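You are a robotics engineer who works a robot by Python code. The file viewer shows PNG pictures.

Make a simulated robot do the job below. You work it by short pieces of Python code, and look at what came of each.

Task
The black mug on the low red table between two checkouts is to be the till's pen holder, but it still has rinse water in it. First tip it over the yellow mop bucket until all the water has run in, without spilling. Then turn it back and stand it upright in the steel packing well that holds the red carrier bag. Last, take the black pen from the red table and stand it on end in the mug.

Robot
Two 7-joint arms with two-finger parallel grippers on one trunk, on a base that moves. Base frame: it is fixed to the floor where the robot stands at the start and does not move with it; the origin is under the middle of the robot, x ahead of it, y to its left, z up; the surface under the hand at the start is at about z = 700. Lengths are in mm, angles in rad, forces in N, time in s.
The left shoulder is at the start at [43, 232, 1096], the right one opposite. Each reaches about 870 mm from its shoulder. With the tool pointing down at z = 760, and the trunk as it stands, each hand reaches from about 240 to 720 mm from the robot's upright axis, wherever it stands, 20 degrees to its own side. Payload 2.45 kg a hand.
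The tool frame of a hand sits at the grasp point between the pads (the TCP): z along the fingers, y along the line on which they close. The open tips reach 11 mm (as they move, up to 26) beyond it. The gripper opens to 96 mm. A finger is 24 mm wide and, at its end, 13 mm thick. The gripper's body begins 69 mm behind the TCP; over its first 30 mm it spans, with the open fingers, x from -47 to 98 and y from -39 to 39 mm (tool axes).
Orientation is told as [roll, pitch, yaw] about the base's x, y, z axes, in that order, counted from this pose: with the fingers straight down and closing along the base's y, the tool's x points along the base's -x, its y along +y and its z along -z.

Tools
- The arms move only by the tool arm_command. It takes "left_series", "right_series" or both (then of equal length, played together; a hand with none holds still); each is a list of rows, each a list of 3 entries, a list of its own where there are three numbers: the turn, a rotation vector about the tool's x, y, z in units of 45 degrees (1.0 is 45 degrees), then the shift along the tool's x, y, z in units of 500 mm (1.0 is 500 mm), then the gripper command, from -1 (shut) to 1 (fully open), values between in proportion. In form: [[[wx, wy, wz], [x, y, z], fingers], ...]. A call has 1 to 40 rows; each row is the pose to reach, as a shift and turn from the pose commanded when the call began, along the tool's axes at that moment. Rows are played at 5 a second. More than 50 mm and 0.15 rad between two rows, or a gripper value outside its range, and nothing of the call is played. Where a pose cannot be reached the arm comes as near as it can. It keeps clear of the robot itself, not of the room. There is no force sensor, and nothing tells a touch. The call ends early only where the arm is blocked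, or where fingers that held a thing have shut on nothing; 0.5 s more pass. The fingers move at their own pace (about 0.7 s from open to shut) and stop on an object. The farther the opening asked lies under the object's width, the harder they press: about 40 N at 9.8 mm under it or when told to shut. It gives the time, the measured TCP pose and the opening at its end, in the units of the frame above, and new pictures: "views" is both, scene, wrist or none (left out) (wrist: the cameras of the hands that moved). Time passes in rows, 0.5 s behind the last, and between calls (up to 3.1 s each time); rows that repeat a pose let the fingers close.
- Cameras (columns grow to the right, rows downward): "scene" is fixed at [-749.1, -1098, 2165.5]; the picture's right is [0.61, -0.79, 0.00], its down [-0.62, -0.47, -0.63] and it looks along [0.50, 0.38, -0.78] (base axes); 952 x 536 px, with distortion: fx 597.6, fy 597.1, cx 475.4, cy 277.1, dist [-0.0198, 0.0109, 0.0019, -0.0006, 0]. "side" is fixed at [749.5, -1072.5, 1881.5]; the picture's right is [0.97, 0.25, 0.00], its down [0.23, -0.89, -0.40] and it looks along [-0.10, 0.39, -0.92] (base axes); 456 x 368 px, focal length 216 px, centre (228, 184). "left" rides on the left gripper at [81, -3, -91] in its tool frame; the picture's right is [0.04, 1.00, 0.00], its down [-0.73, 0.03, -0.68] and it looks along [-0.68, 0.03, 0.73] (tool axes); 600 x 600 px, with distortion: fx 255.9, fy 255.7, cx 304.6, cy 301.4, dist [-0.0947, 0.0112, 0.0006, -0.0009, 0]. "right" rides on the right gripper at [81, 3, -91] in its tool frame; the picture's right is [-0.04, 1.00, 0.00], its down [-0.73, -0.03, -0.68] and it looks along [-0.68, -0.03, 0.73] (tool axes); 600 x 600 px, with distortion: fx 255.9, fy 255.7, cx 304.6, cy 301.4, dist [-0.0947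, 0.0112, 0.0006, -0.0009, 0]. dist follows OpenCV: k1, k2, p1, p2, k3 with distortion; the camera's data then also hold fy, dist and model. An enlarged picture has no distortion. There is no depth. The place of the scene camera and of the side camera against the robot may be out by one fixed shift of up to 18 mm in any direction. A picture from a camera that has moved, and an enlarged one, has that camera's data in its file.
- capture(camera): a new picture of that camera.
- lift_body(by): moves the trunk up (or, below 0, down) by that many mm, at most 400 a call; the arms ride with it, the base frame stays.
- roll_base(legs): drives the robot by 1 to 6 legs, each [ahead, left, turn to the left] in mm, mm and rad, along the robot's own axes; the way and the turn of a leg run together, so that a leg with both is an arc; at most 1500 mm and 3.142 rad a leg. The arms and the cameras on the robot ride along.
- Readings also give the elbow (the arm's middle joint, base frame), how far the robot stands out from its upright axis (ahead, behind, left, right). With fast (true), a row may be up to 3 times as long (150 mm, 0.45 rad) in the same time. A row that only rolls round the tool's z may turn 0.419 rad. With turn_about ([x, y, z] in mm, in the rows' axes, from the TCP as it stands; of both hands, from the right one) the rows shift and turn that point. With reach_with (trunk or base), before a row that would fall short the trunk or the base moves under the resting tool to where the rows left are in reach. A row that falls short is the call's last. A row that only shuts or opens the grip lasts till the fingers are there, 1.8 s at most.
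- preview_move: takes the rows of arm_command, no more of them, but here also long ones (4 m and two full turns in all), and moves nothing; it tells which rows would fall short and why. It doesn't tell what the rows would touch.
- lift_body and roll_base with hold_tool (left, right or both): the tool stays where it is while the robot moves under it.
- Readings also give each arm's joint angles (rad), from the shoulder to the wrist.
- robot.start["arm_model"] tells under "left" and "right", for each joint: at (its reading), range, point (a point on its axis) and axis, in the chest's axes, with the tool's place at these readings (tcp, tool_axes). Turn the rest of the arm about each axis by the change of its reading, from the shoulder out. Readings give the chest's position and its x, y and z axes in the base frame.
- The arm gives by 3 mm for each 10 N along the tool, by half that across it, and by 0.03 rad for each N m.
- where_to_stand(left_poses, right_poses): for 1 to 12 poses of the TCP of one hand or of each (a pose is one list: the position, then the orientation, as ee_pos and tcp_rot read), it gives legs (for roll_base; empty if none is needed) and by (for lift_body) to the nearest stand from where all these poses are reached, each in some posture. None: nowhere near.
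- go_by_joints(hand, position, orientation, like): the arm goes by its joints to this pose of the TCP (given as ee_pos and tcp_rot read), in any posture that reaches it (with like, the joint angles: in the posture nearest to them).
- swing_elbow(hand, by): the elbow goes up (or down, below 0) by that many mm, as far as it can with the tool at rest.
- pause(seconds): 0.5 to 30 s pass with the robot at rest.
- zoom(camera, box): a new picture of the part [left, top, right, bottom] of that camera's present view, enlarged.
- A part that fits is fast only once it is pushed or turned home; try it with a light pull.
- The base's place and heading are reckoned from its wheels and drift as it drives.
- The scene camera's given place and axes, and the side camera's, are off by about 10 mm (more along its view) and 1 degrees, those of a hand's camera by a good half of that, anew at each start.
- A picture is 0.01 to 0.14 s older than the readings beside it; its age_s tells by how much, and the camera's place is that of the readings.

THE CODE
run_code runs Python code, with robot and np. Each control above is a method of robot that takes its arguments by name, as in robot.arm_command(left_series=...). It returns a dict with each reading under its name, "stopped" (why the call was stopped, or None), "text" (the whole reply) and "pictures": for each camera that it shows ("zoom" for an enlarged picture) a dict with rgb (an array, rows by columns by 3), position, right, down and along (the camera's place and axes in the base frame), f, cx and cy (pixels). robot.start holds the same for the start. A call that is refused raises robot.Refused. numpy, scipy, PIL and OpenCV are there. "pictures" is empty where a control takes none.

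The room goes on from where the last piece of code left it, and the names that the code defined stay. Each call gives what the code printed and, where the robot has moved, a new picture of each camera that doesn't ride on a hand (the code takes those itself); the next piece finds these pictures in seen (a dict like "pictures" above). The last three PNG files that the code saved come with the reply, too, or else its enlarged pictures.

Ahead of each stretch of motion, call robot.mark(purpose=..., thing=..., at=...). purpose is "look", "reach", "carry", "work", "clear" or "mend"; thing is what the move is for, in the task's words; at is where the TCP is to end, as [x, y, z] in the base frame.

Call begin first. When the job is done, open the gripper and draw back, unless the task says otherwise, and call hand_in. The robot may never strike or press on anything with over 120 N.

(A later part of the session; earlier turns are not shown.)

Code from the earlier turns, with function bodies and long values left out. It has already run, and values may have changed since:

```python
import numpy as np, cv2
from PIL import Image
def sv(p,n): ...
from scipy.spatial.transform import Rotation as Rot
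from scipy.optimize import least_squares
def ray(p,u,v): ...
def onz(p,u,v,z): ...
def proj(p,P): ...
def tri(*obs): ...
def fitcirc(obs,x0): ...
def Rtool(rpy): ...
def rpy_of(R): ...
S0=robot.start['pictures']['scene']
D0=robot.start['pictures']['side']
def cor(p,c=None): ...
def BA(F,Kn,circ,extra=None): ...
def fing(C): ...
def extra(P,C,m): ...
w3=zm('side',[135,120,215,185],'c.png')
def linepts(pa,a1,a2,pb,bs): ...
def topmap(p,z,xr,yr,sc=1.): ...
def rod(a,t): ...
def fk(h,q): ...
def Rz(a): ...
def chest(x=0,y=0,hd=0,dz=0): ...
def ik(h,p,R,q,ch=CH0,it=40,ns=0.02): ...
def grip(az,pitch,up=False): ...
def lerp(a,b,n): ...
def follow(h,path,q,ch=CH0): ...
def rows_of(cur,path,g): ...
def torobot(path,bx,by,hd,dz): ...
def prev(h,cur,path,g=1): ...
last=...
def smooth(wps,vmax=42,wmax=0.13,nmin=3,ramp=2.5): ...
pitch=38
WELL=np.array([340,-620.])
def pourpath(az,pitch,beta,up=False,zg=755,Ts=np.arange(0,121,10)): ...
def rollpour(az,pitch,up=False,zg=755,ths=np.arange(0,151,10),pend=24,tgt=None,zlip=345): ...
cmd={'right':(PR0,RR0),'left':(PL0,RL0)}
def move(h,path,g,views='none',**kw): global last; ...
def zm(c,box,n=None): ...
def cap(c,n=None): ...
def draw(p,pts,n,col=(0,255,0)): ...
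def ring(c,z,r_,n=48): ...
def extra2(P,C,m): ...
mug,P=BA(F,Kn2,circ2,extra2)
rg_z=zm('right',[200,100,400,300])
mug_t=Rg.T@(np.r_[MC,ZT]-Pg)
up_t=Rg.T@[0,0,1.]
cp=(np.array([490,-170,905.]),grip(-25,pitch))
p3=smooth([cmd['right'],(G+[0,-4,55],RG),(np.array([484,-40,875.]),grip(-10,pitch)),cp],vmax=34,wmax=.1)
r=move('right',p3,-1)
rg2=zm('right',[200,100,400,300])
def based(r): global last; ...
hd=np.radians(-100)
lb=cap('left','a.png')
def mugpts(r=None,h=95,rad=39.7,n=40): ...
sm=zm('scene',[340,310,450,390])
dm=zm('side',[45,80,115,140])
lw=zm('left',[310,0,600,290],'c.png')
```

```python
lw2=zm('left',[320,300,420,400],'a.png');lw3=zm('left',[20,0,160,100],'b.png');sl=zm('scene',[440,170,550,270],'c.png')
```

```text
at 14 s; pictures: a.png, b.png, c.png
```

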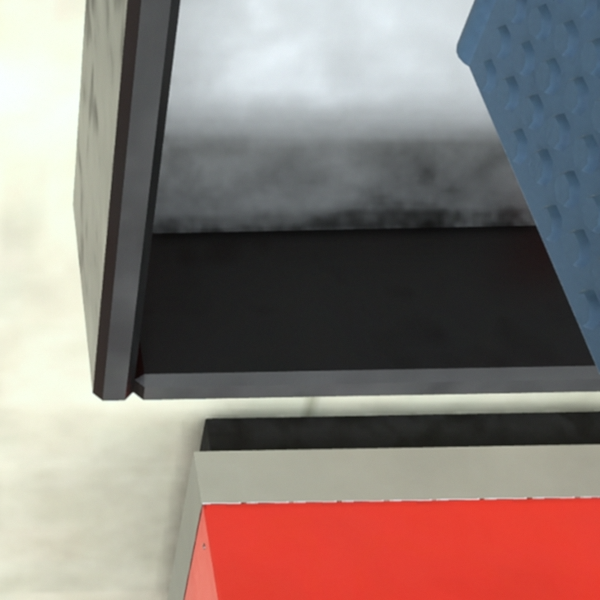

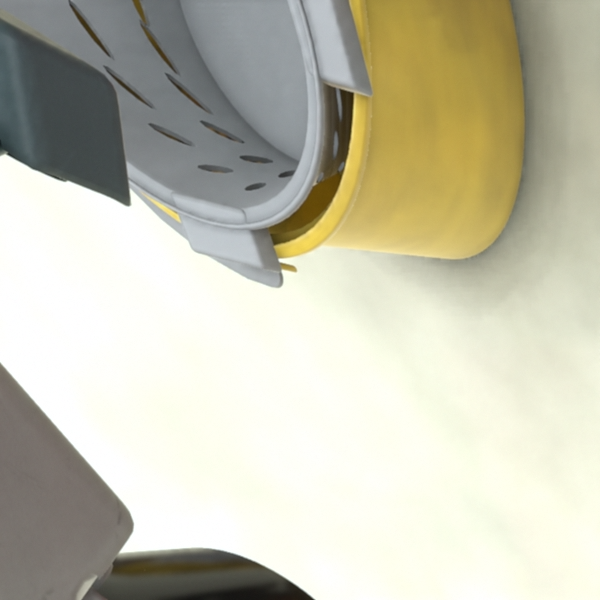

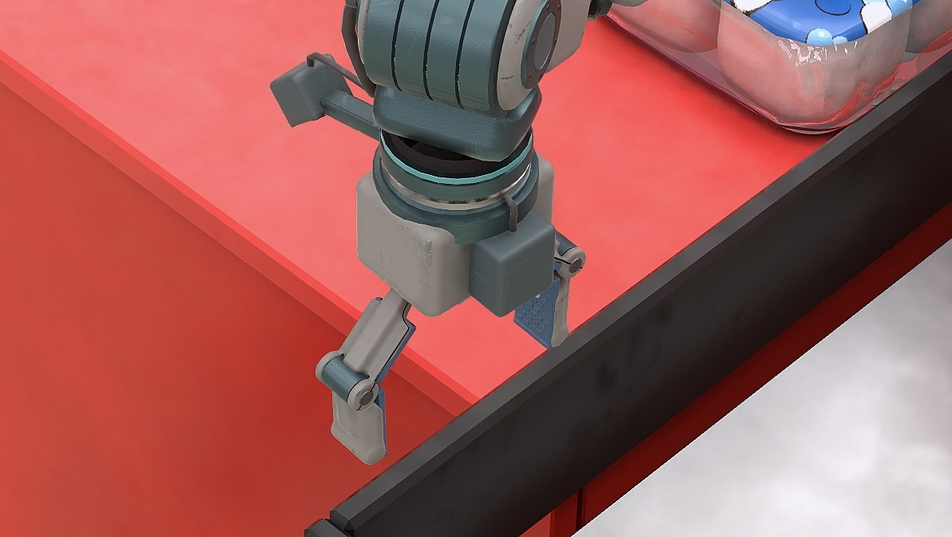

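```python
def o2w(X,d): return np.array(X)@Rz(d[2]).T+[d[0],d[1],0]
def w2o(X,d): return (np.array(X)-[d[0],d[1],0])@Rz(d[2])
def camw(p,d):
    q=cor(p)
    if p['cam'] in('left','right'):
        q['position']=o2w(q['position'],d)
        for k in('right','down','along'): q[k]=Rz(d[2])@q[k]
    return q
rimc=np.mean(mugpts(),0);Pl=np.array(last['left_ee_pos']);Rl=Rtool(last['left_tcp_rot'])
def resd(d):
    r=[]
    r+=list((proj(cor(sm),o2w(rimc,d))[0]-[443,243])*.36)
    r+=list((proj(cor(dm),o2w(rimc,d))[0]-[208,174])*.9)
    r+=list((proj(cor(sl),o2w(Pl+Rl@[-12,48,10.6],d))[0]-[549,347])*.42)
    r+=list((proj(cor(sl),o2w(Pl+Rl@[12,48,10.6],d))[0]-[514,320])*.42)
    r+=list((proj(camw(lw2,d),P['wc2'])[0]-[118,397])*.45)
    r+=list((proj(camw(lw,d),P['plinth'])[0]-[40,205])*1.2)
    r+=list((proj(camw(lw3,d),P['clip3'])[0]-[222,240])*.5)
    return np.array(r)
s=least_squares(resd,[0,0,0],x_scale=[1,1,.002]);dr=s.x;print(dr,s.fun.round(1))
def linepts(pa,a1,a2,pb,bs):
    o,d1_=ray(pa,*a1);_,d2_=ray(pa,*a2);n=np.cross(d1_,d2_);out=[]
    for b in bs:
        ob,db=ray(pb,*b); out.append(ob+db*((o-ob)@n)/(db@n))
    return np.array(out).round(1)
print(linepts(camw(lw,dr),(122,168),(600,145),cor(w3),[(151,131),(300,183),(456,238)]))
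print(linepts(camw(lw,dr),(122,168),(600,145),cor(sl),[(572,536),(952,247)]))
print('rail top far',onz(camw(lw2,dr),300,373,794),'floor/rail line',[onz(camw(lw2,dr),300,231,z).round() for z in (690,700,710)])
```

```text
[ 2.045  2.467 -0.047] [-0.9  1.6  4.5  1.6 -0.5  2.1 -0.7  1.3 -0.4  5.4  2.1 -2.9 -1.3  0.2]
[[ 143.3 -405.3  698.1]
 [ 330.6 -431.4  700. ]
 [ 518.2 -457.4  700.4]]
[[ 285.7 -425.2  700.2]
 [ 641.9 -473.7  690.7]]
rail top far [  130.828 -1055.587   794.   ] floor/rail line [array([  151., -1082.,   690.]), array([  149., -1069.,   700.]), array([  147., -1056.,   710.])]
at 14 s; pictures: none, as the robot has not moved
```

```python
def toodo(path,d): return [(w2o(p,d),Rz(-d[2])@R) for p,R in path]
POUR=np.array([-478,72.]);AZ=-220
pp,info=rollpour(AZ,pitch,zg=762,ths=[0,50,100,160,100,50,0]);pp=toodo(pp,dr)
mid=lerp(cmd['right'],pp[0],2)[0];mid[0][:2]*=545/np.linalg.norm(mid[0][:2]);mid[0][2]+=25
p4=smooth([cmd['right'],mid,pp[0]],vmax=42,wmax=.11,ramp=3.5)
print(len(p4),pp[0][0],mid[0])
t=prev('right',cmd['right'],p4+pp[1:],-1);print(t)
if t.startswith('every'):
    robot.mark(purpose='carry',thing='black mug',at=pp[0][0].tolist())
    r=move('right',p4,-1)
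    sm=zm('scene',[195,330,375,520]);draw(sm,o2w(mugpts(),dr),'a.png')
    dm=zm('side',[85,75,165,155]);draw(dm,o2w(mugpts(),dr),'b.png');rc=cap('right','c.png')
```

```text
24 [-467.148   96.222  430.73 ] [-486.307 -246.03   692.865]
every row is in reach
stopped None t 19.7 pos [-461.5   98.7  432.9] err [5.6 2.5 2.2] [0.002 0.001 0.002] gap 77.4 q [0.489, 0.775, -2.162, 1.417, -2.489, 1.29, 0.497] chest [-4.9, -26.2, 1095.5]
t: 19.7
left_ee_pos: [63.0, -512.8, 1107.2]
left_tcp_rot: [0.003, 0.002, -1.729]
left_finger_gap: 96.1
left_joint angles: [1.909, 0.546, -1.236, 1.58, -1.353, 2.014, -2.026]
left_elbow: [328.9, -398.6, 1173.1]
right_ee_pos: [-461.5, 98.7, 432.9]
right_tcp_rot: [-0.002, -0.91, 2.494]
right_finger_gap: 77.4
right_joint angles: [0.489, 0.775, -2.162, 1.417, -2.489, 1.29, 0.497]
right_elbow: [-468.5, -49.7, 842.4]
right joints allow a turn about the tool's z of: [2.793, -3.665]
trunk travel left (down, up): [-263.0, 303.0]
robot x, y, heading: [-1.5, -1.6, -1.729]
stands out: [547.0, 297.0, 462.0, 535.0]
chest position: [-4.9, -26.2, 1095.5]
chest axes: [[-0.1564, -0.9812, -0.1135], [0.9875, -0.1576, 0.0016], [-0.0194, -0.1118, 0.9935]]
at 20 s; pictures: scene, side, a.png, b.png, c.png
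```

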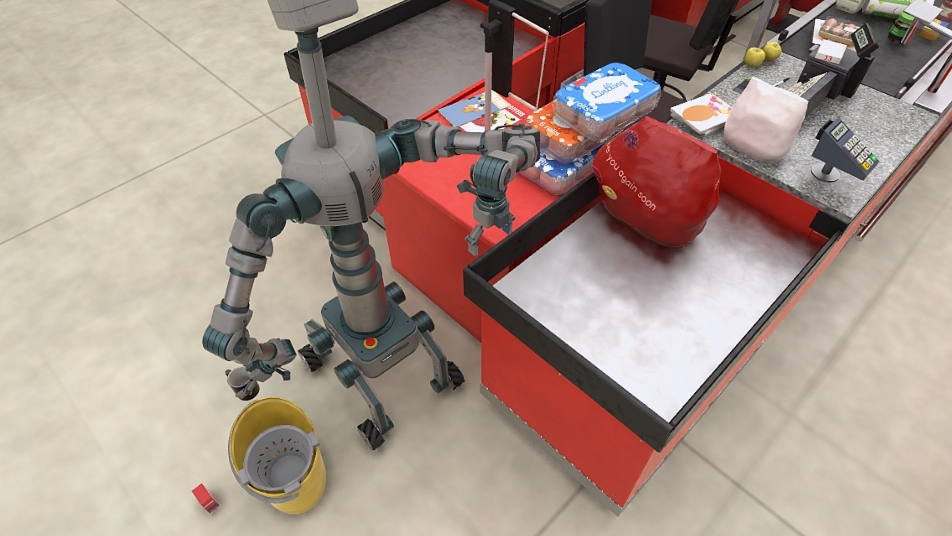

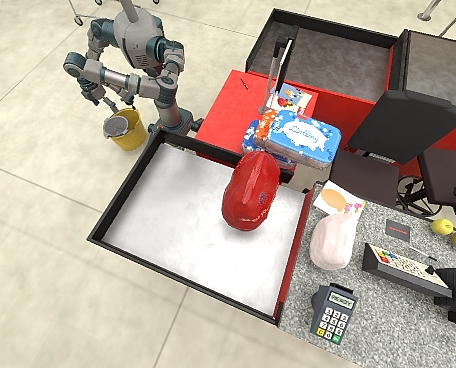

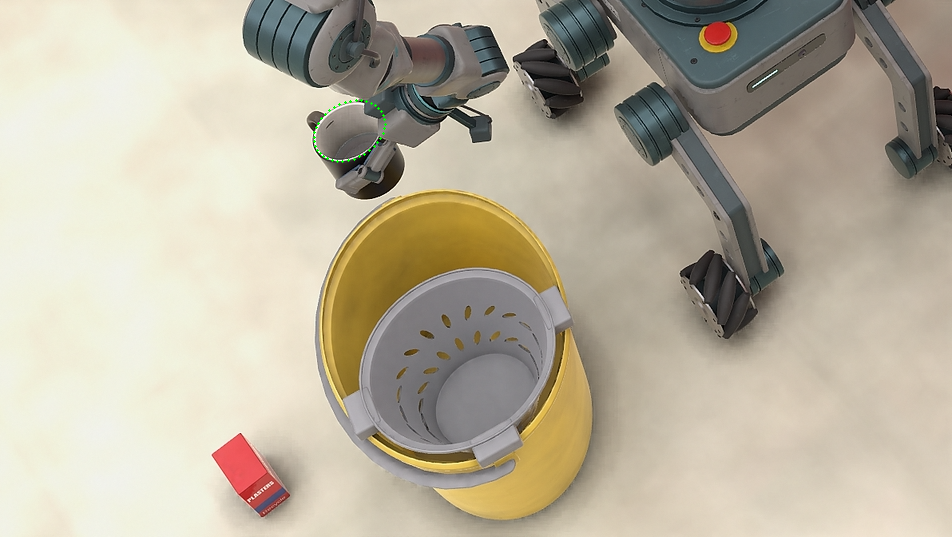

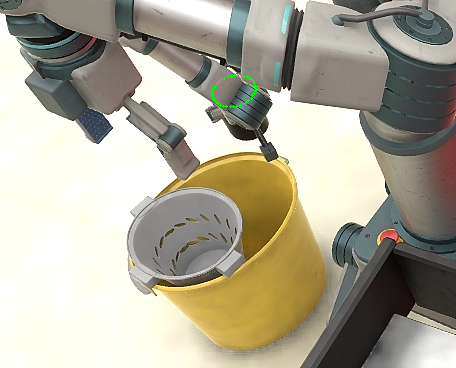

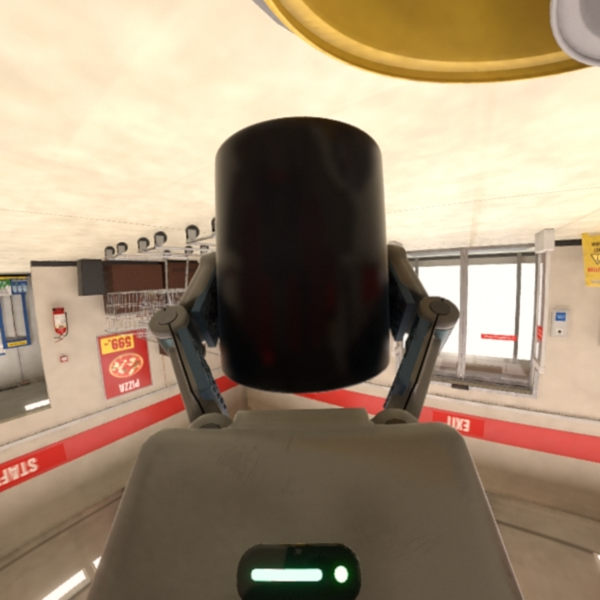

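```python
c=camw(rc,dr)
print('rim',[onz(c,u,v,278).round()[:2] for u,v in [(270,8),(320,48),(400,76),(480,82),(560,73)]])
print('wringer',[onz(c,u,v,290).round()[:2] for u,v in [(551,10),(562,48),(590,65)]])
draw(sm,[onz(c,u,v,278) for u,v in [(270,8),(320,48),(400,76),(480,82),(560,73)]]+[onz(c,u,v,290) for u,v in [(551,10),(562,48),(590,65)]]+ring(POUR,280,5,12),'a.png',(255,0,0))
ths=np.cumsum([3,6,8,8,8,8,8,6,5,4]+[3]*20+[4,5,6,6,6,5,3,1]);print(len(ths),ths[-1])
pp,info=rollpour(AZ,pitch,zg=762,ths=ths,zlip=342)
e1=np.cross(up_t,[0,1,0.]);e1/=np.linalg.norm(e1);e2=np.cross(up_t,e1)
rg_=np.array([np.cos(a)*e1+np.sin(a)*e2 for a in np.linspace(0,2*np.pi,72)])
body=np.array([[x,y,z] for x in(-47,100) for y in(-40,40) for z in(-69,-110)]+[[x,y,z] for x in(-13,13) for y in(-62,62) for z in(18,-35)])
for (p,R),i in list(zip(pp,info))[::3]:
    rim=p+(mug_t+95*up_t+39.7*rg_)@R.T;bot=p+(mug_t+38*rg_)@R.T
    print(i.round(),rim[rim[:,2].argmin()].round(),bot[:,2].min().round(),(p+body@R.T)[:,2].min().round())
p5=toodo(pp,dr);print(prev('right',cmd['right'],p5,-1))
```

```text
rim [array([-456.,  140.]), array([-497.,  137.]), array([-556.,  107.]), array([-600.,   58.]), array([-624.,    6.])]
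wringer [array([-542.,   19.]), array([-577.,   11.]), array([-606.,   -7.])]
38 160
[   3.    2. -129.] [-487.   91.  458.] 363.0 389.0
[  25.   20. -122.] [-484.   79.  436.] 347.0 375.0
[  49.   38. -113.] [-481.   74.  410.] 337.0 353.0
[  64.   51. -107.] [-476.   72.  393.] 334.0 340.0
[  73.   58. -103.] [-478.   73.  382.] 332.0 334.0
[  82.   65. -100.] [-476.   72.  371.] 332.0 328.0
[ 91.  72. -96.] [-478.   72.  361.] 333.0 324.0
[100.  79. -92.] [-479.   72.  352.] 335.0 319.0
[109.  86. -88.] [-476.   72.  346.] 340.0 318.0
[118.  92. -84.] [-476.   72.  344.] 349.0 321.0
[128.  99. -79.] [-479.   71.  344.] 360.0 328.0
[145. 109. -69.] [-478.   71.  344.] 377.0 341.0
[159. 115. -58.] [-477.   71.  344.] 385.0 353.0
every row is in reach
at 20 s; pictures: scene, side, a.png
```

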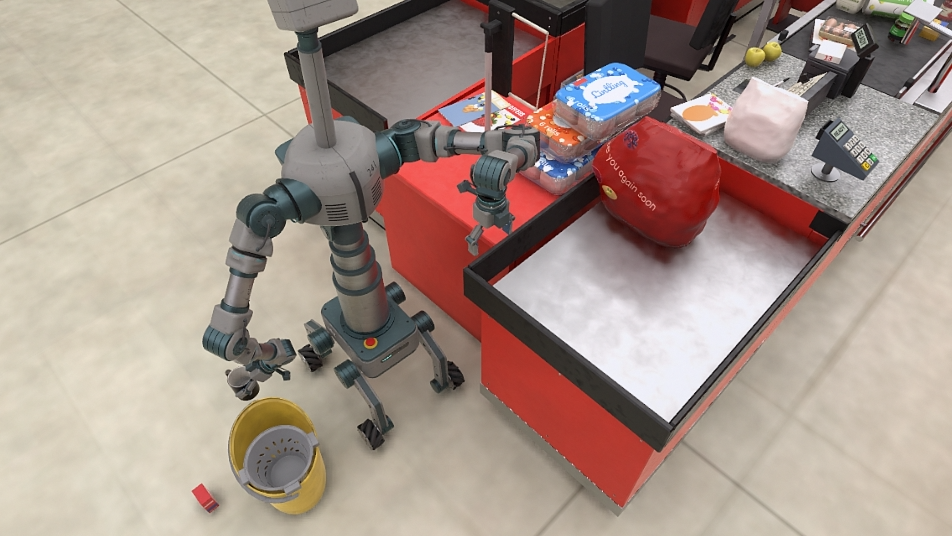

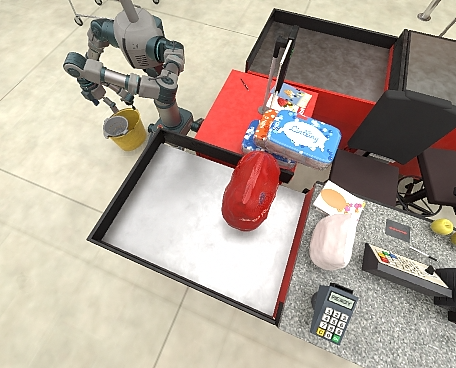

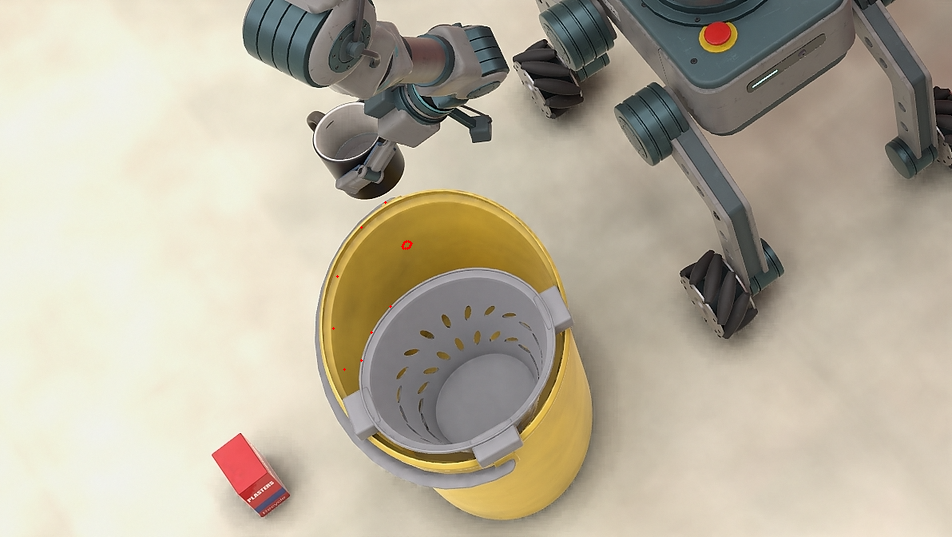

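```python
sb0=zm('scene',[195,330,375,520])
robot.mark(purpose='work',thing='black mug, tipped over the yellow mop bucket',at=p5[-1][0].tolist())
r=move('right',p5,-1)
sm=zm('scene',[195,350,345,500],'a.png');dm=zm('side',[90,85,160,155],'b.png');rc=cap('right','c.png')
```

```text
stopped None t 27.5 pos [-490.    57.1  392.9] err [ 0.1 -0.2  0.7] [ 0.001 -0.002 -0.005] gap 77.4 q [0.452, 0.492, -2.192, 0.848, -2.18, 1.3, -2.569] chest [-4.5, -26.4, 1095.5]
at 29 s; pictures: scene, side, a.png, b.png, c.png
```

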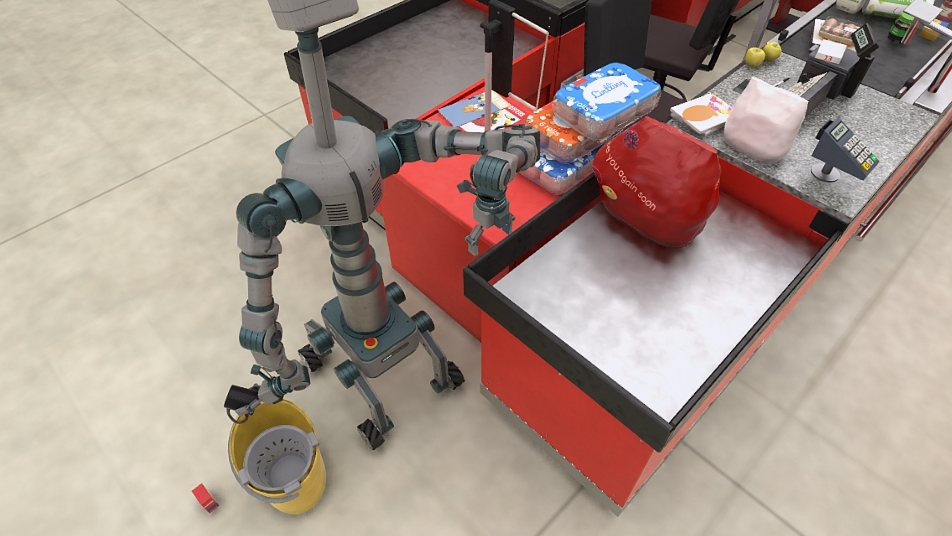

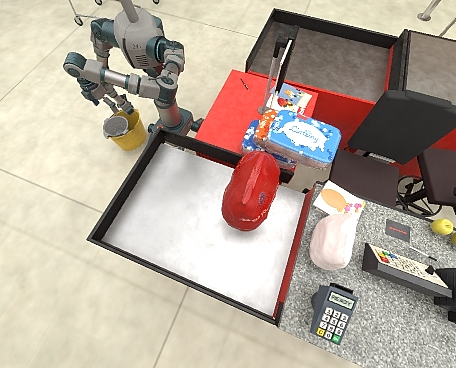

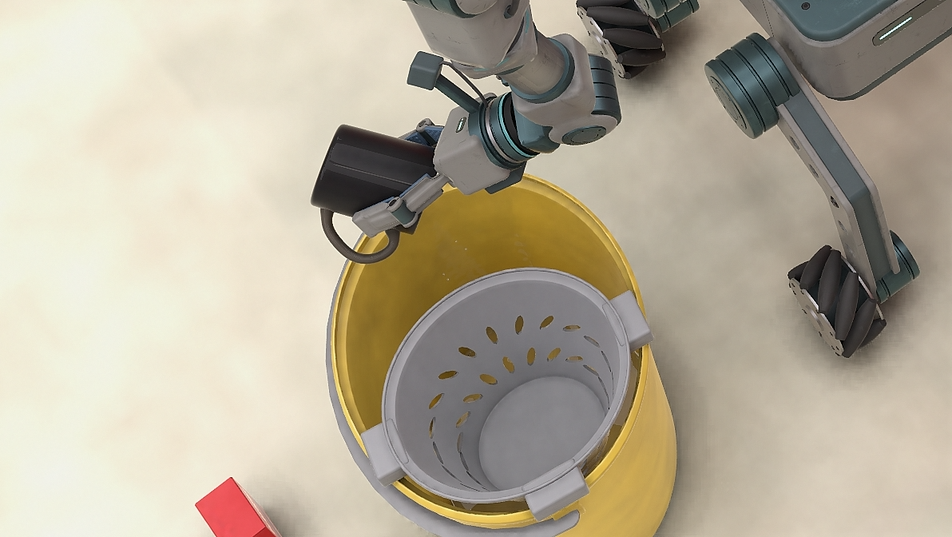

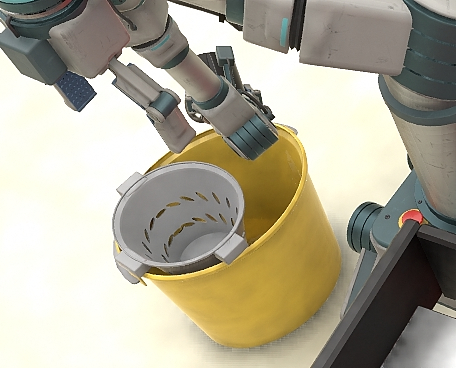

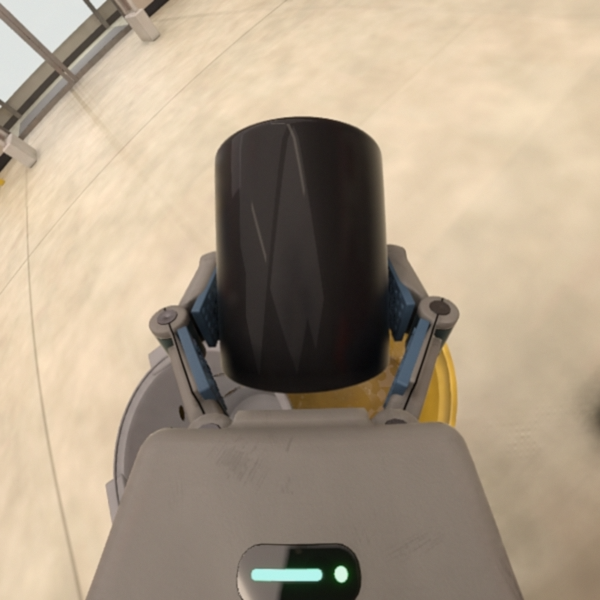

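```python
sm=zm('scene',[205,375,345,465],'a.png');dm=zm('side',[100,95,150,150],'b.png');rc=zm('right',[280,310,480,460],'c.png')
```

```text
at 29 s; pictures: a.png, b.png, c.png
```

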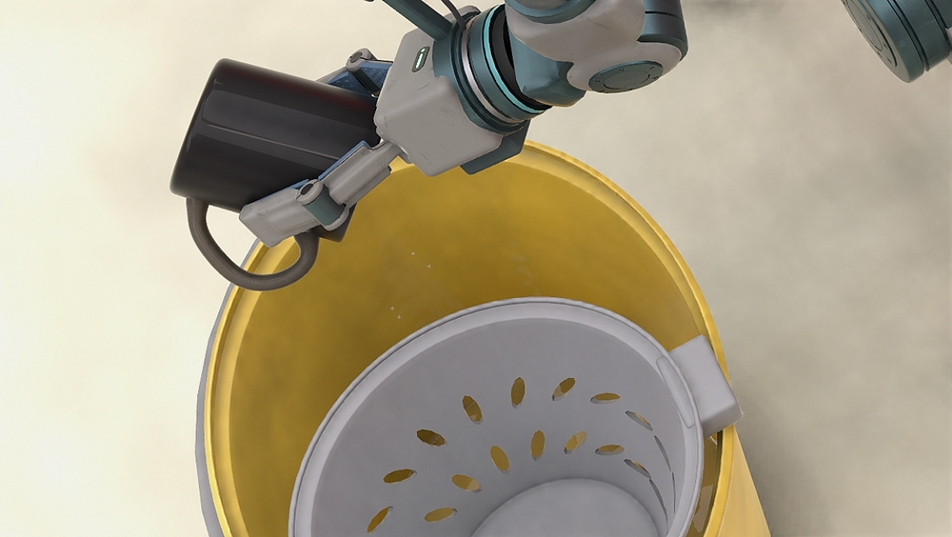

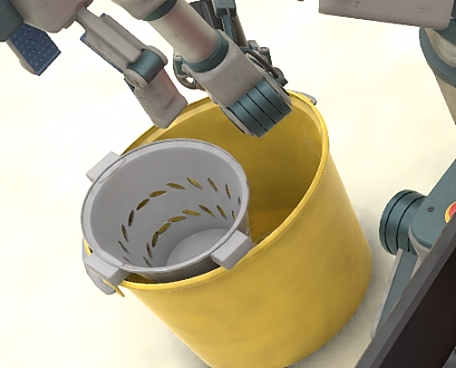

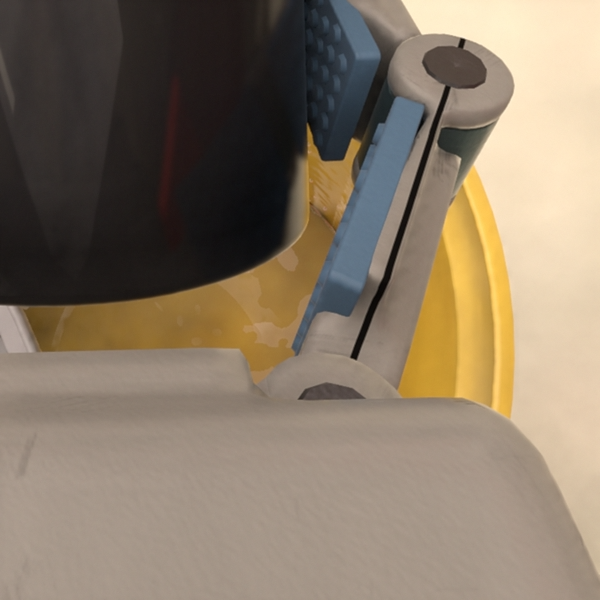

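```python
def asif(path,hd,dz=0,bx=0,by=0):
    b=last['robot x, y, heading'];return [(Rz(b[2])@p+[b[0],b[1],0],Rz(b[2])@R) for p,R in torobot(path,bx,by,hd,dz)]
cmd['left']=(np.array(last['left_ee_pos']),Rtool(last['left_tcp_rot']))
for hd,dz,paz,tilt in ((-55,0,-52,118),(-55,0,-46,118),(-45,0,-52,118),(-45,0,-48,118),(-55,60,-52,118),(-50,0,-52,125),(-40,0,-52,118)):
    RP=grip(paz,tilt)
    path=[(np.array([520,0,950.]),grip(-45,105)),(np.array([580,190,780.]),grip(paz+3,tilt)),(np.array([584,185,724.]),RP),(np.array([560,150,860.]),grip(-42,112)),(np.array([520,-200,930.]),grip(-50,70)),(np.r_[WELL,940],grip(-62,tilt-90)),(np.r_[WELL,810],grip(-62,tilt-90))]
    print(hd,dz,paz,tilt,prev('left',cmd['left'],asif(path,hd,dz))[:140])
```

```text
-55 0 -52 118 left hand would fall short: row 3 (row 3: joint 7 at its end (1 is at the shoulder); short by 27.0 mm and 0.035 rad; another posture of the 
-55 0 -46 118 every row is in reach
-45 0 -52 118 left hand would fall short: row 3 (row 3: joint 7 at its end (1 is at the shoulder); short by 10.0 mm and 0.017 rad; another posture of the 
-45 0 -48 118 every row is in reach
-55 60 -52 118 left hand would fall short: row 3 (row 3: joint 7 at its end (1 is at the shoulder); short by 37.0 mm and 0.052 rad; another posture of the 
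-50 0 -52 125 left hand would fall short: row 3 (row 3: joint 7 at its end (1 is at the shoulder); short by 19.0 mm and 0.017 rad; another posture of the 
-40 0 -52 118 left hand would fall short: row 3 (row 3: joint 7 at its end (1 is at the shoulder); short by 9.0 mm and 0.017 rad; another posture of the a
at 29 s; pictures: scene, side
```

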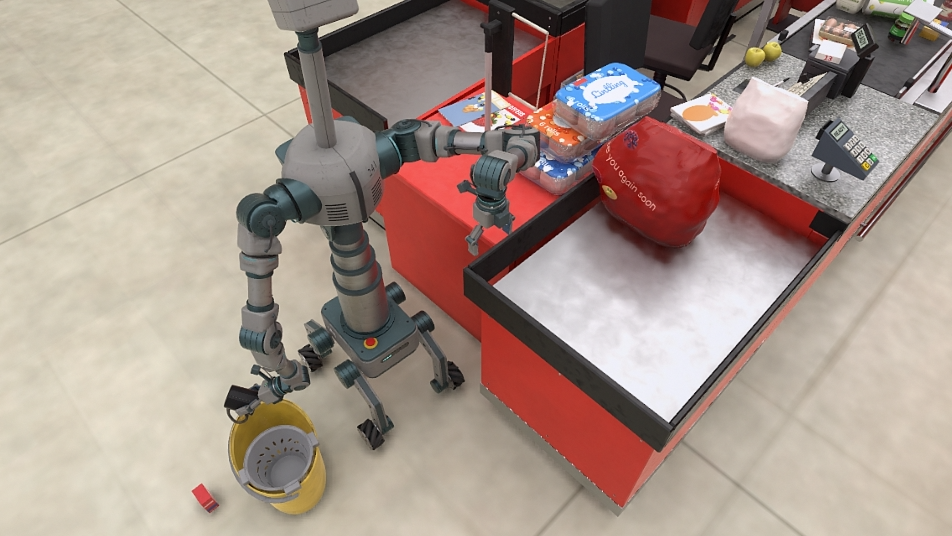

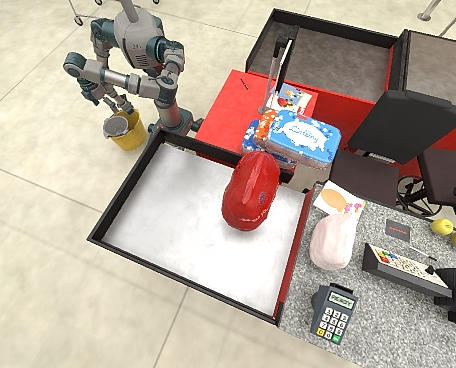

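```python
for hd,dz,by,paz,tilt in ((-52,0,50,-52,118),(-52,-80,0,-52,118),(-52,0,50,-48,118),(-52,0,0,-47,118)):
    RP=grip(paz,tilt)
    path=[(np.array([520,0,950.]),grip(-45,105)),(np.array([580,190,780.]),grip(paz+3,tilt)),(np.array([584,185,724.]),RP),(np.array([560,150,860.]),grip(-42,112)),(np.array([520,-200,930.]),grip(-50,70)),(np.r_[WELL,940],grip(-62,tilt-90)),(np.r_[WELL,810],grip(-62,tilt-90))]
    print(hd,dz,by,paz,tilt,prev('left',cmd['left'],asif(path,hd,dz,0,by))[:140])
HD=-52;WAZ=-55
ow=asif([(np.r_[WELL,900],grip(WAZ,pitch)),(np.r_[WELL,758],grip(WAZ,pitch))],HD)
bk=toodo(rollpour(AZ,pitch,zg=762,ths=[115,70,25],zlip=342)[0],dr)
bk=[(p+[0,0,dz],R) for (p,R),dz in zip(bk,(12,40,80))]
wps=[cmd['right']]+bk+[(np.array([-505,-20,590.]),grip(-202,pitch)),(np.array([-475,-370,770.]),grip(-158,pitch)),ow[0]]
p6=smooth(wps,vmax=48,wmax=.143,ramp=2.5);print(len(p6),ow[0][0])
print(prev('right',cmd['right'],p6[::2]+ow,-1))
Q,E,M,PT=follow('right',p6+ow[1:],np.array(last['right_joint angles']),(np.array(last['chest position']),np.array(last['chest axes']).T));print(E,M.min(0).round(2),Q[-2:].round(2))
for p,R in p6[::3]: print(p.round(),np.degrees(np.arccos(min(1,(R@up_t)[2]))).round())
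```

```text
-52 0 50 -52 118 every row is in reach
-52 -80 0 -52 118 left hand would fall short: row 2, 3, 4, 5 (row 2: joint 1, 3, 6 at its end (1 is at the shoulder); short by 218.0 mm and 0.192 rad; another
-52 0 50 -48 118 every row is in reach
-52 0 0 -47 118 every row is in reach
40 [-223.815 -672.85   900.   ]
every row is in reach
0.00029935813709134165 [1.17 0.76 0.4  0.34 0.12 0.18 0.44] [[ 1.8   0.45 -1.94  1.55 -2.43  1.02 -1.59]
 [ 1.56  0.36 -2.04  1.36 -2.68  0.89 -1.39]]
[-490.   58.  392.] 115.0
[-489.   70.  388.] 105.0
[-487.   80.  395.] 89.0
[-481.   85.  418.] 70.0
[-471.  100.  441.] 52.0
[-460.  117.  463.] 34.0
[-477.   69.  523.] 13.0
[-510.  -42.  605.] 2.0
[-522. -163.  675.] 6.0
[-505. -290.  735.] 3.0
[-453. -411.  787.] 1.0
[-375. -518.  834.] 1.0
[-282. -616.  876.] 0.0
[-224. -673.  900.] 0.0
at 29 s; pictures: scene, side
```

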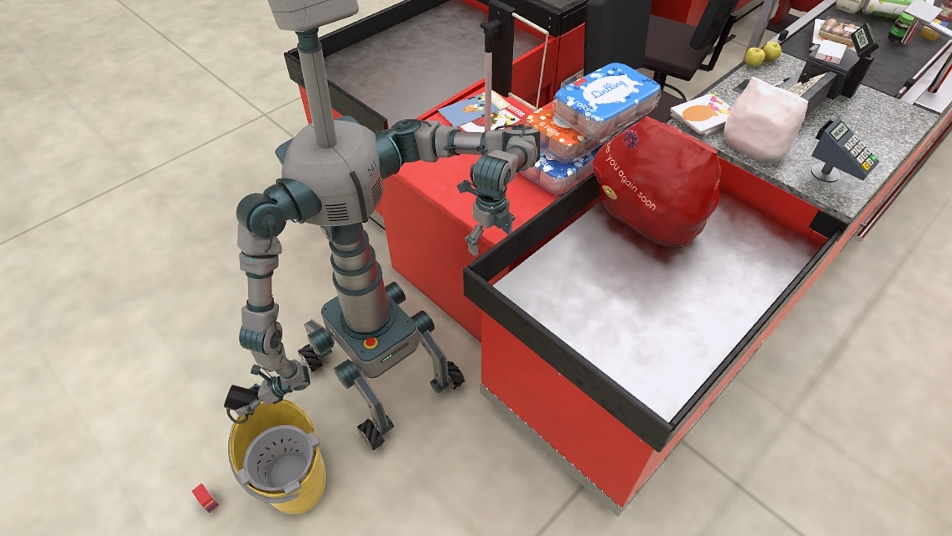

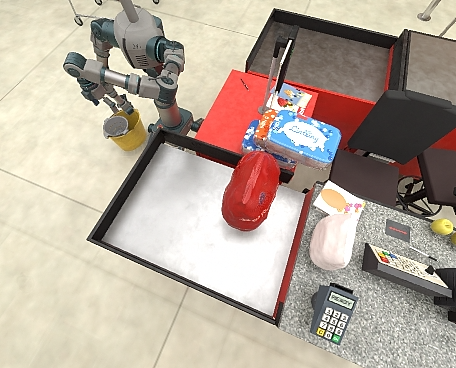

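```python
BY=50;WELL=np.array([340,-610.])
ow=asif([(np.r_[WELL,900],grip(WAZ,pitch)),(np.r_[WELL,756],grip(WAZ,pitch))],HD,0,0,BY)
wps[-1]=ow[0]
p6=smooth(wps,vmax=49,wmax=.146,ramp=2.3);print(len(p6))
t=prev('right',cmd['right'],p6[::2]+ow,-1);print(t)
if t.startswith('every') and len(p6)<=40:
    robot.mark(purpose='carry',thing='black mug',at=ow[0][0].tolist())
    r=move('right',p6,-1)
    u,v=proj(cor(S0),o2w(np.mean(mugpts(),0),dr))[0]
    sm=zm('scene',[u-55,v-40,u+55,v+45],'a.png');zb3=zm('scene',[170,350,390,535],'b.png');rc=cap('right','c.png')
```

```text
39
every row is in reach
stopped None t 38.0 pos [-259.1 -698.2  901.5] err [-6.   1.9  1.5] [ 0.002 -0.002 -0.004] gap 77.4 q [1.491, 0.515, -1.457, 1.468, -2.564, 1.129, -1.946] chest [-3.2, -29.6, 1094.6]
t: 38.0
left_ee_pos: [64.6, -511.8, 1106.9]
left_tcp_rot: [0.003, 0.002, -1.729]
left_finger_gap: 96.1
left_joint angles: [1.913, 0.548, -1.234, 1.588, -1.347, 2.016, -2.018]
left_elbow: [331.4, -400.0, 1172.8]
right_ee_pos: [-259.1, -698.2, 901.5]
right_tcp_rot: [0.003, -0.905, -1.788]
right_finger_gap: 77.4
right_joint angles: [1.491, 0.515, -1.457, 1.468, -2.564, 1.129, -1.946]
right_elbow: [-427.4, -285.8, 1037.4]
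right joints allow a turn about the tool's z of: [5.236, -1.745]
trunk travel left (down, up): [-263.0, 303.0]
robot x, y, heading: [-1.5, -1.6, -1.729]
stands out: [755.0, 296.0, 464.0, 447.0]
chest position: [-3.2, -29.6, 1094.6]
chest axes: [[-0.1564, -0.9808, -0.1166], [0.9875, -0.1575, 0.0001], [-0.0184, -0.1151, 0.9932]]
at 38 s; pictures: scene, side, a.png, b.png, c.png
```

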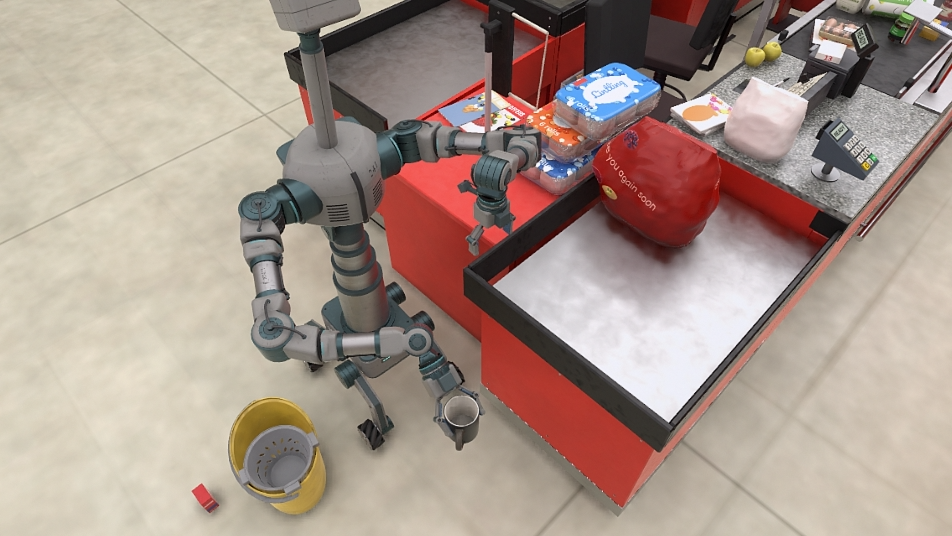

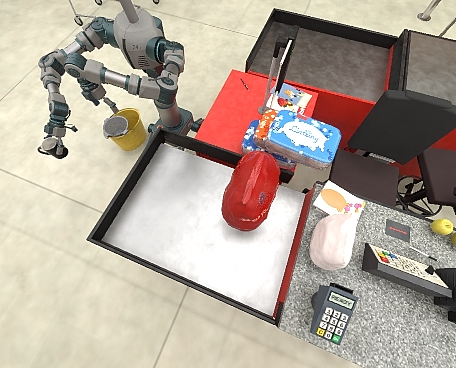

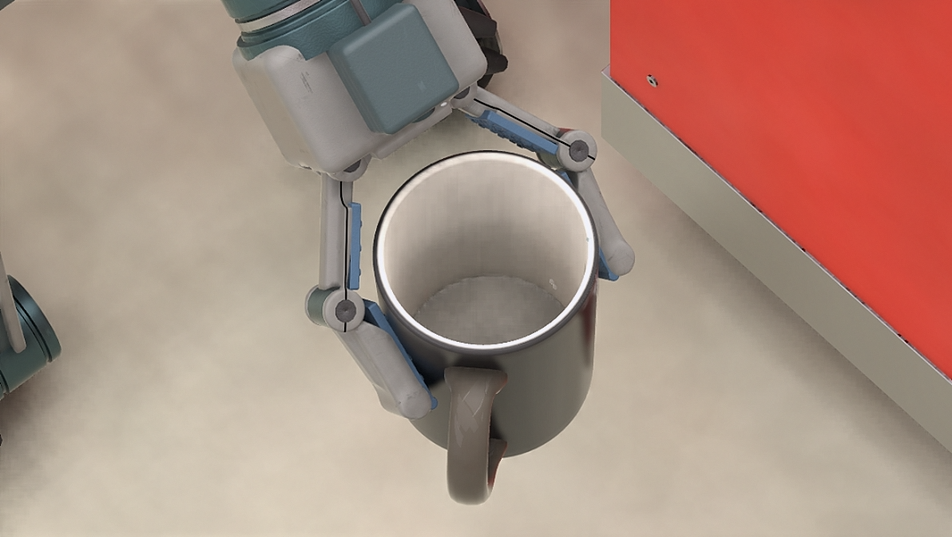

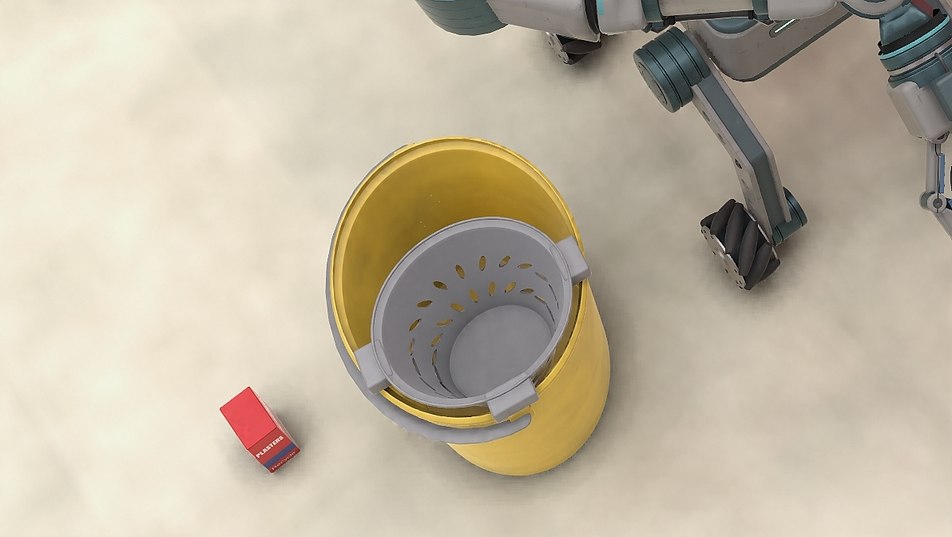

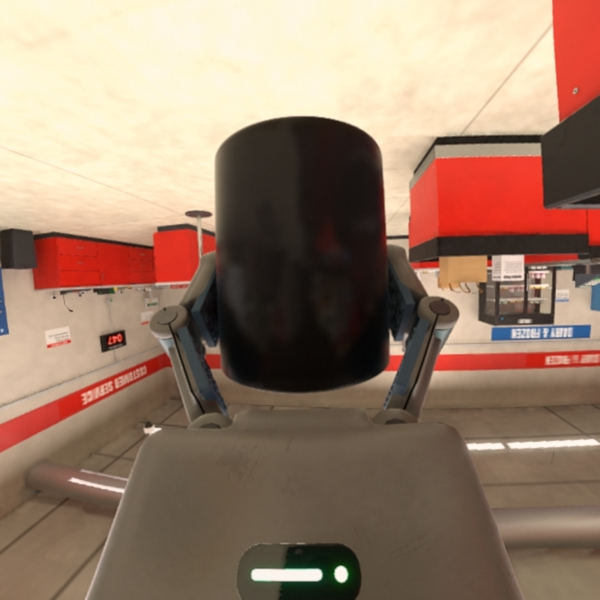

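```python
draw(sm,o2w(mugpts()+mugpts(h=6,rad=32),dr),'c.png')
robot.mark(purpose='carry',thing='black mug',at=[340,-610,762])
based(robot.roll_base(legs=[[-49,4,float(np.radians(48.8))]]))
for h in cmd: cmd[h]=(np.array(last[h+'_ee_pos']),Rtool(last[h+'_tcp_rot']))
rimc=np.mean(mugpts(),0)
u,v=proj(cor(S0),o2w(rimc,dr*.5))[0];sm=zm('scene',[u-60,v-45,u+60,v+45]);draw(sm,o2w(mugpts(),dr*.5),'a.png')
u,v=proj(cor(D0),o2w(rimc,dr*.5))[0];dm=zm('side',[u-38,v-30,u+38,v+31]);draw(dm,o2w(mugpts(),dr*.5),'b.png')
```

```text
right err [ 1.2 -1.9  0.6]
left err [ 2.5 -1.3 -2.2]
t: 40.9
left_ee_pos: [414.7, -247.6, 1105.0]
left_tcp_rot: [0.001, 0.002, -0.888]
left_finger_gap: 96.1
left_joint angles: [1.913, 0.548, -1.234, 1.588, -1.347, 2.016, -2.018]
left_elbow: [505.0, 25.6, 1173.5]
right_ee_pos: [337.5, -611.9, 902.1]
right_tcp_rot: [0.002, -0.906, -0.95]
right_finger_gap: 77.4
right_joint angles: [1.491, 0.513, -1.457, 1.468, -2.564, 1.131, -1.944]
right_elbow: [-78.6, -460.4, 1037.1]
trunk travel left (down, up): [-263.0, 304.0]
robot x, y, heading: [-12.4, 45.7, -0.886]
stands out: [755.0, 309.0, 464.0, 447.0]
chest position: [9.2, 23.9, 1094.1]
chest axes: [[0.626, -0.7711, -0.1164], [0.7764, 0.6302, 0.0], [0.0734, -0.0903, 0.9932]]
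at 41 s; pictures: scene, side, c.png, a.png, b.png
```

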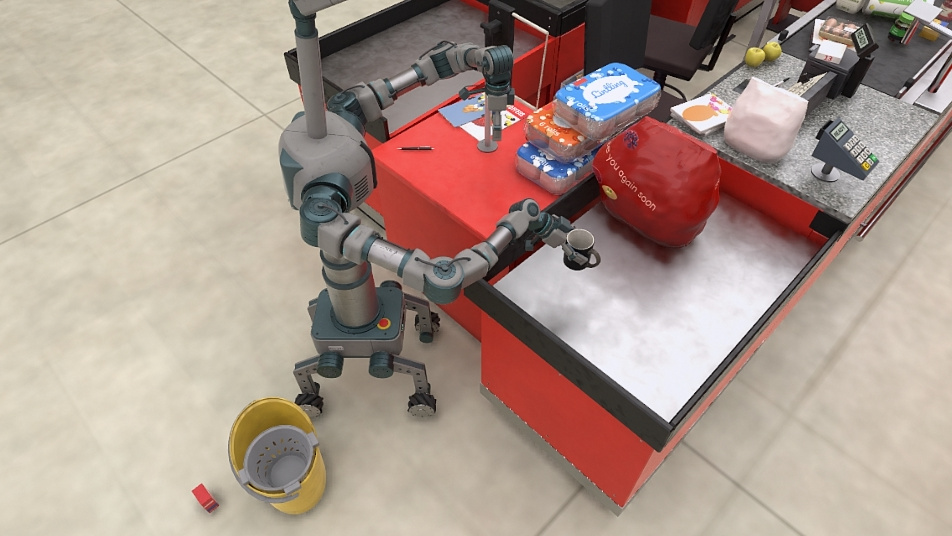

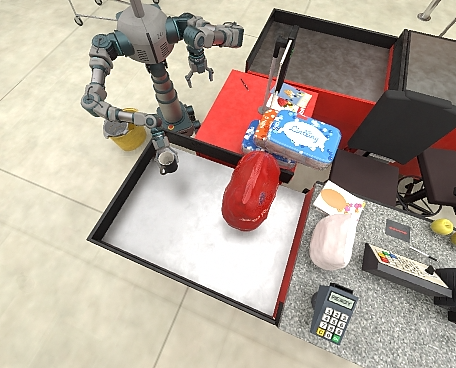

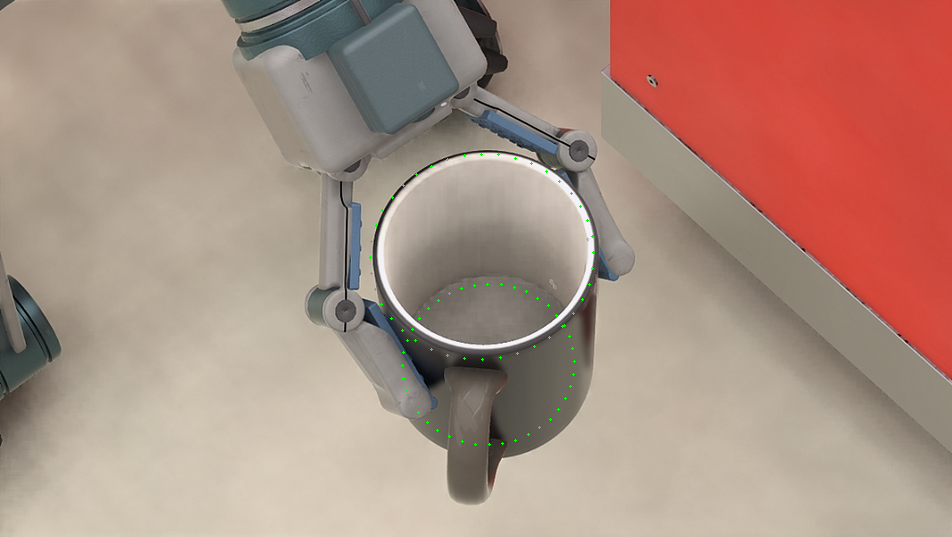

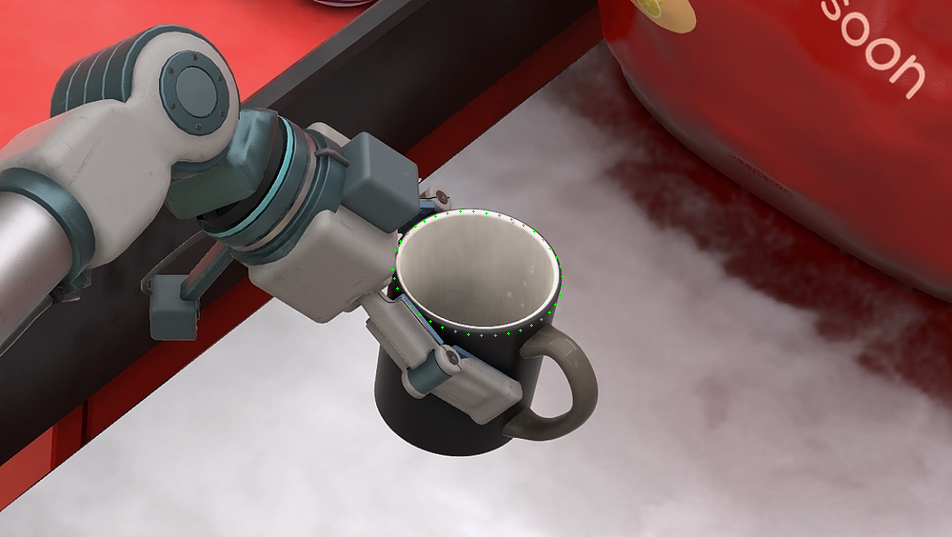

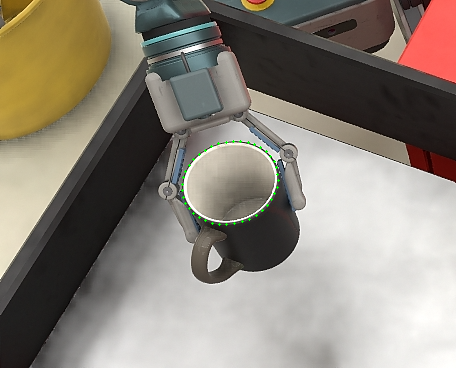

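```python
dr1=dr.copy();dr=dr1*.5
p,R=cmd['right'];u=R@up_t;Rf=Rot.from_rotvec(np.cross(u,[0,0,1.])).as_matrix()@R;print(u)
pl=np.array([p[0],p[1],760.5])
zs_=[896,880,856,830,806,788,776,769,765,762.5,760.5]
p7=[(np.array([p[0],p[1],z]),Rf) for z in zs_]
t=prev('right',cmd['right'],p7,-1);print(t)
if t.startswith('every'):
    robot.mark(purpose='carry',thing='black mug',at=pl.tolist())
    r=move('right',p7,-1)
    rg2=zm('right',[200,100,400,300])
    Image.fromarray(np.hstack([rg_z['rgb'],rg2['rgb']]).astype(np.uint8)).save('a.png')
    lc=cap('left','b.png')
    u,v=proj(cor(S0),o2w(pl,dr))[0];sm=zm('scene',[u-70,v-45,u+50,v+45],'c.png')
```

```text
[-0.    -0.008  1.   ]
every row is in reach
stopped None t 43.6 pos [ 337.5 -611.3  762.1] err [0.  0.6 1.6] [-0.002 -0.001  0.001] gap 77.4 q [1.29, 0.442, -1.536, 1.285, -2.796, 0.93, -1.796] chest [9.8, 24.5, 1096.5]
at 44 s; pictures: scene, side, a.png, b.png, c.png
```

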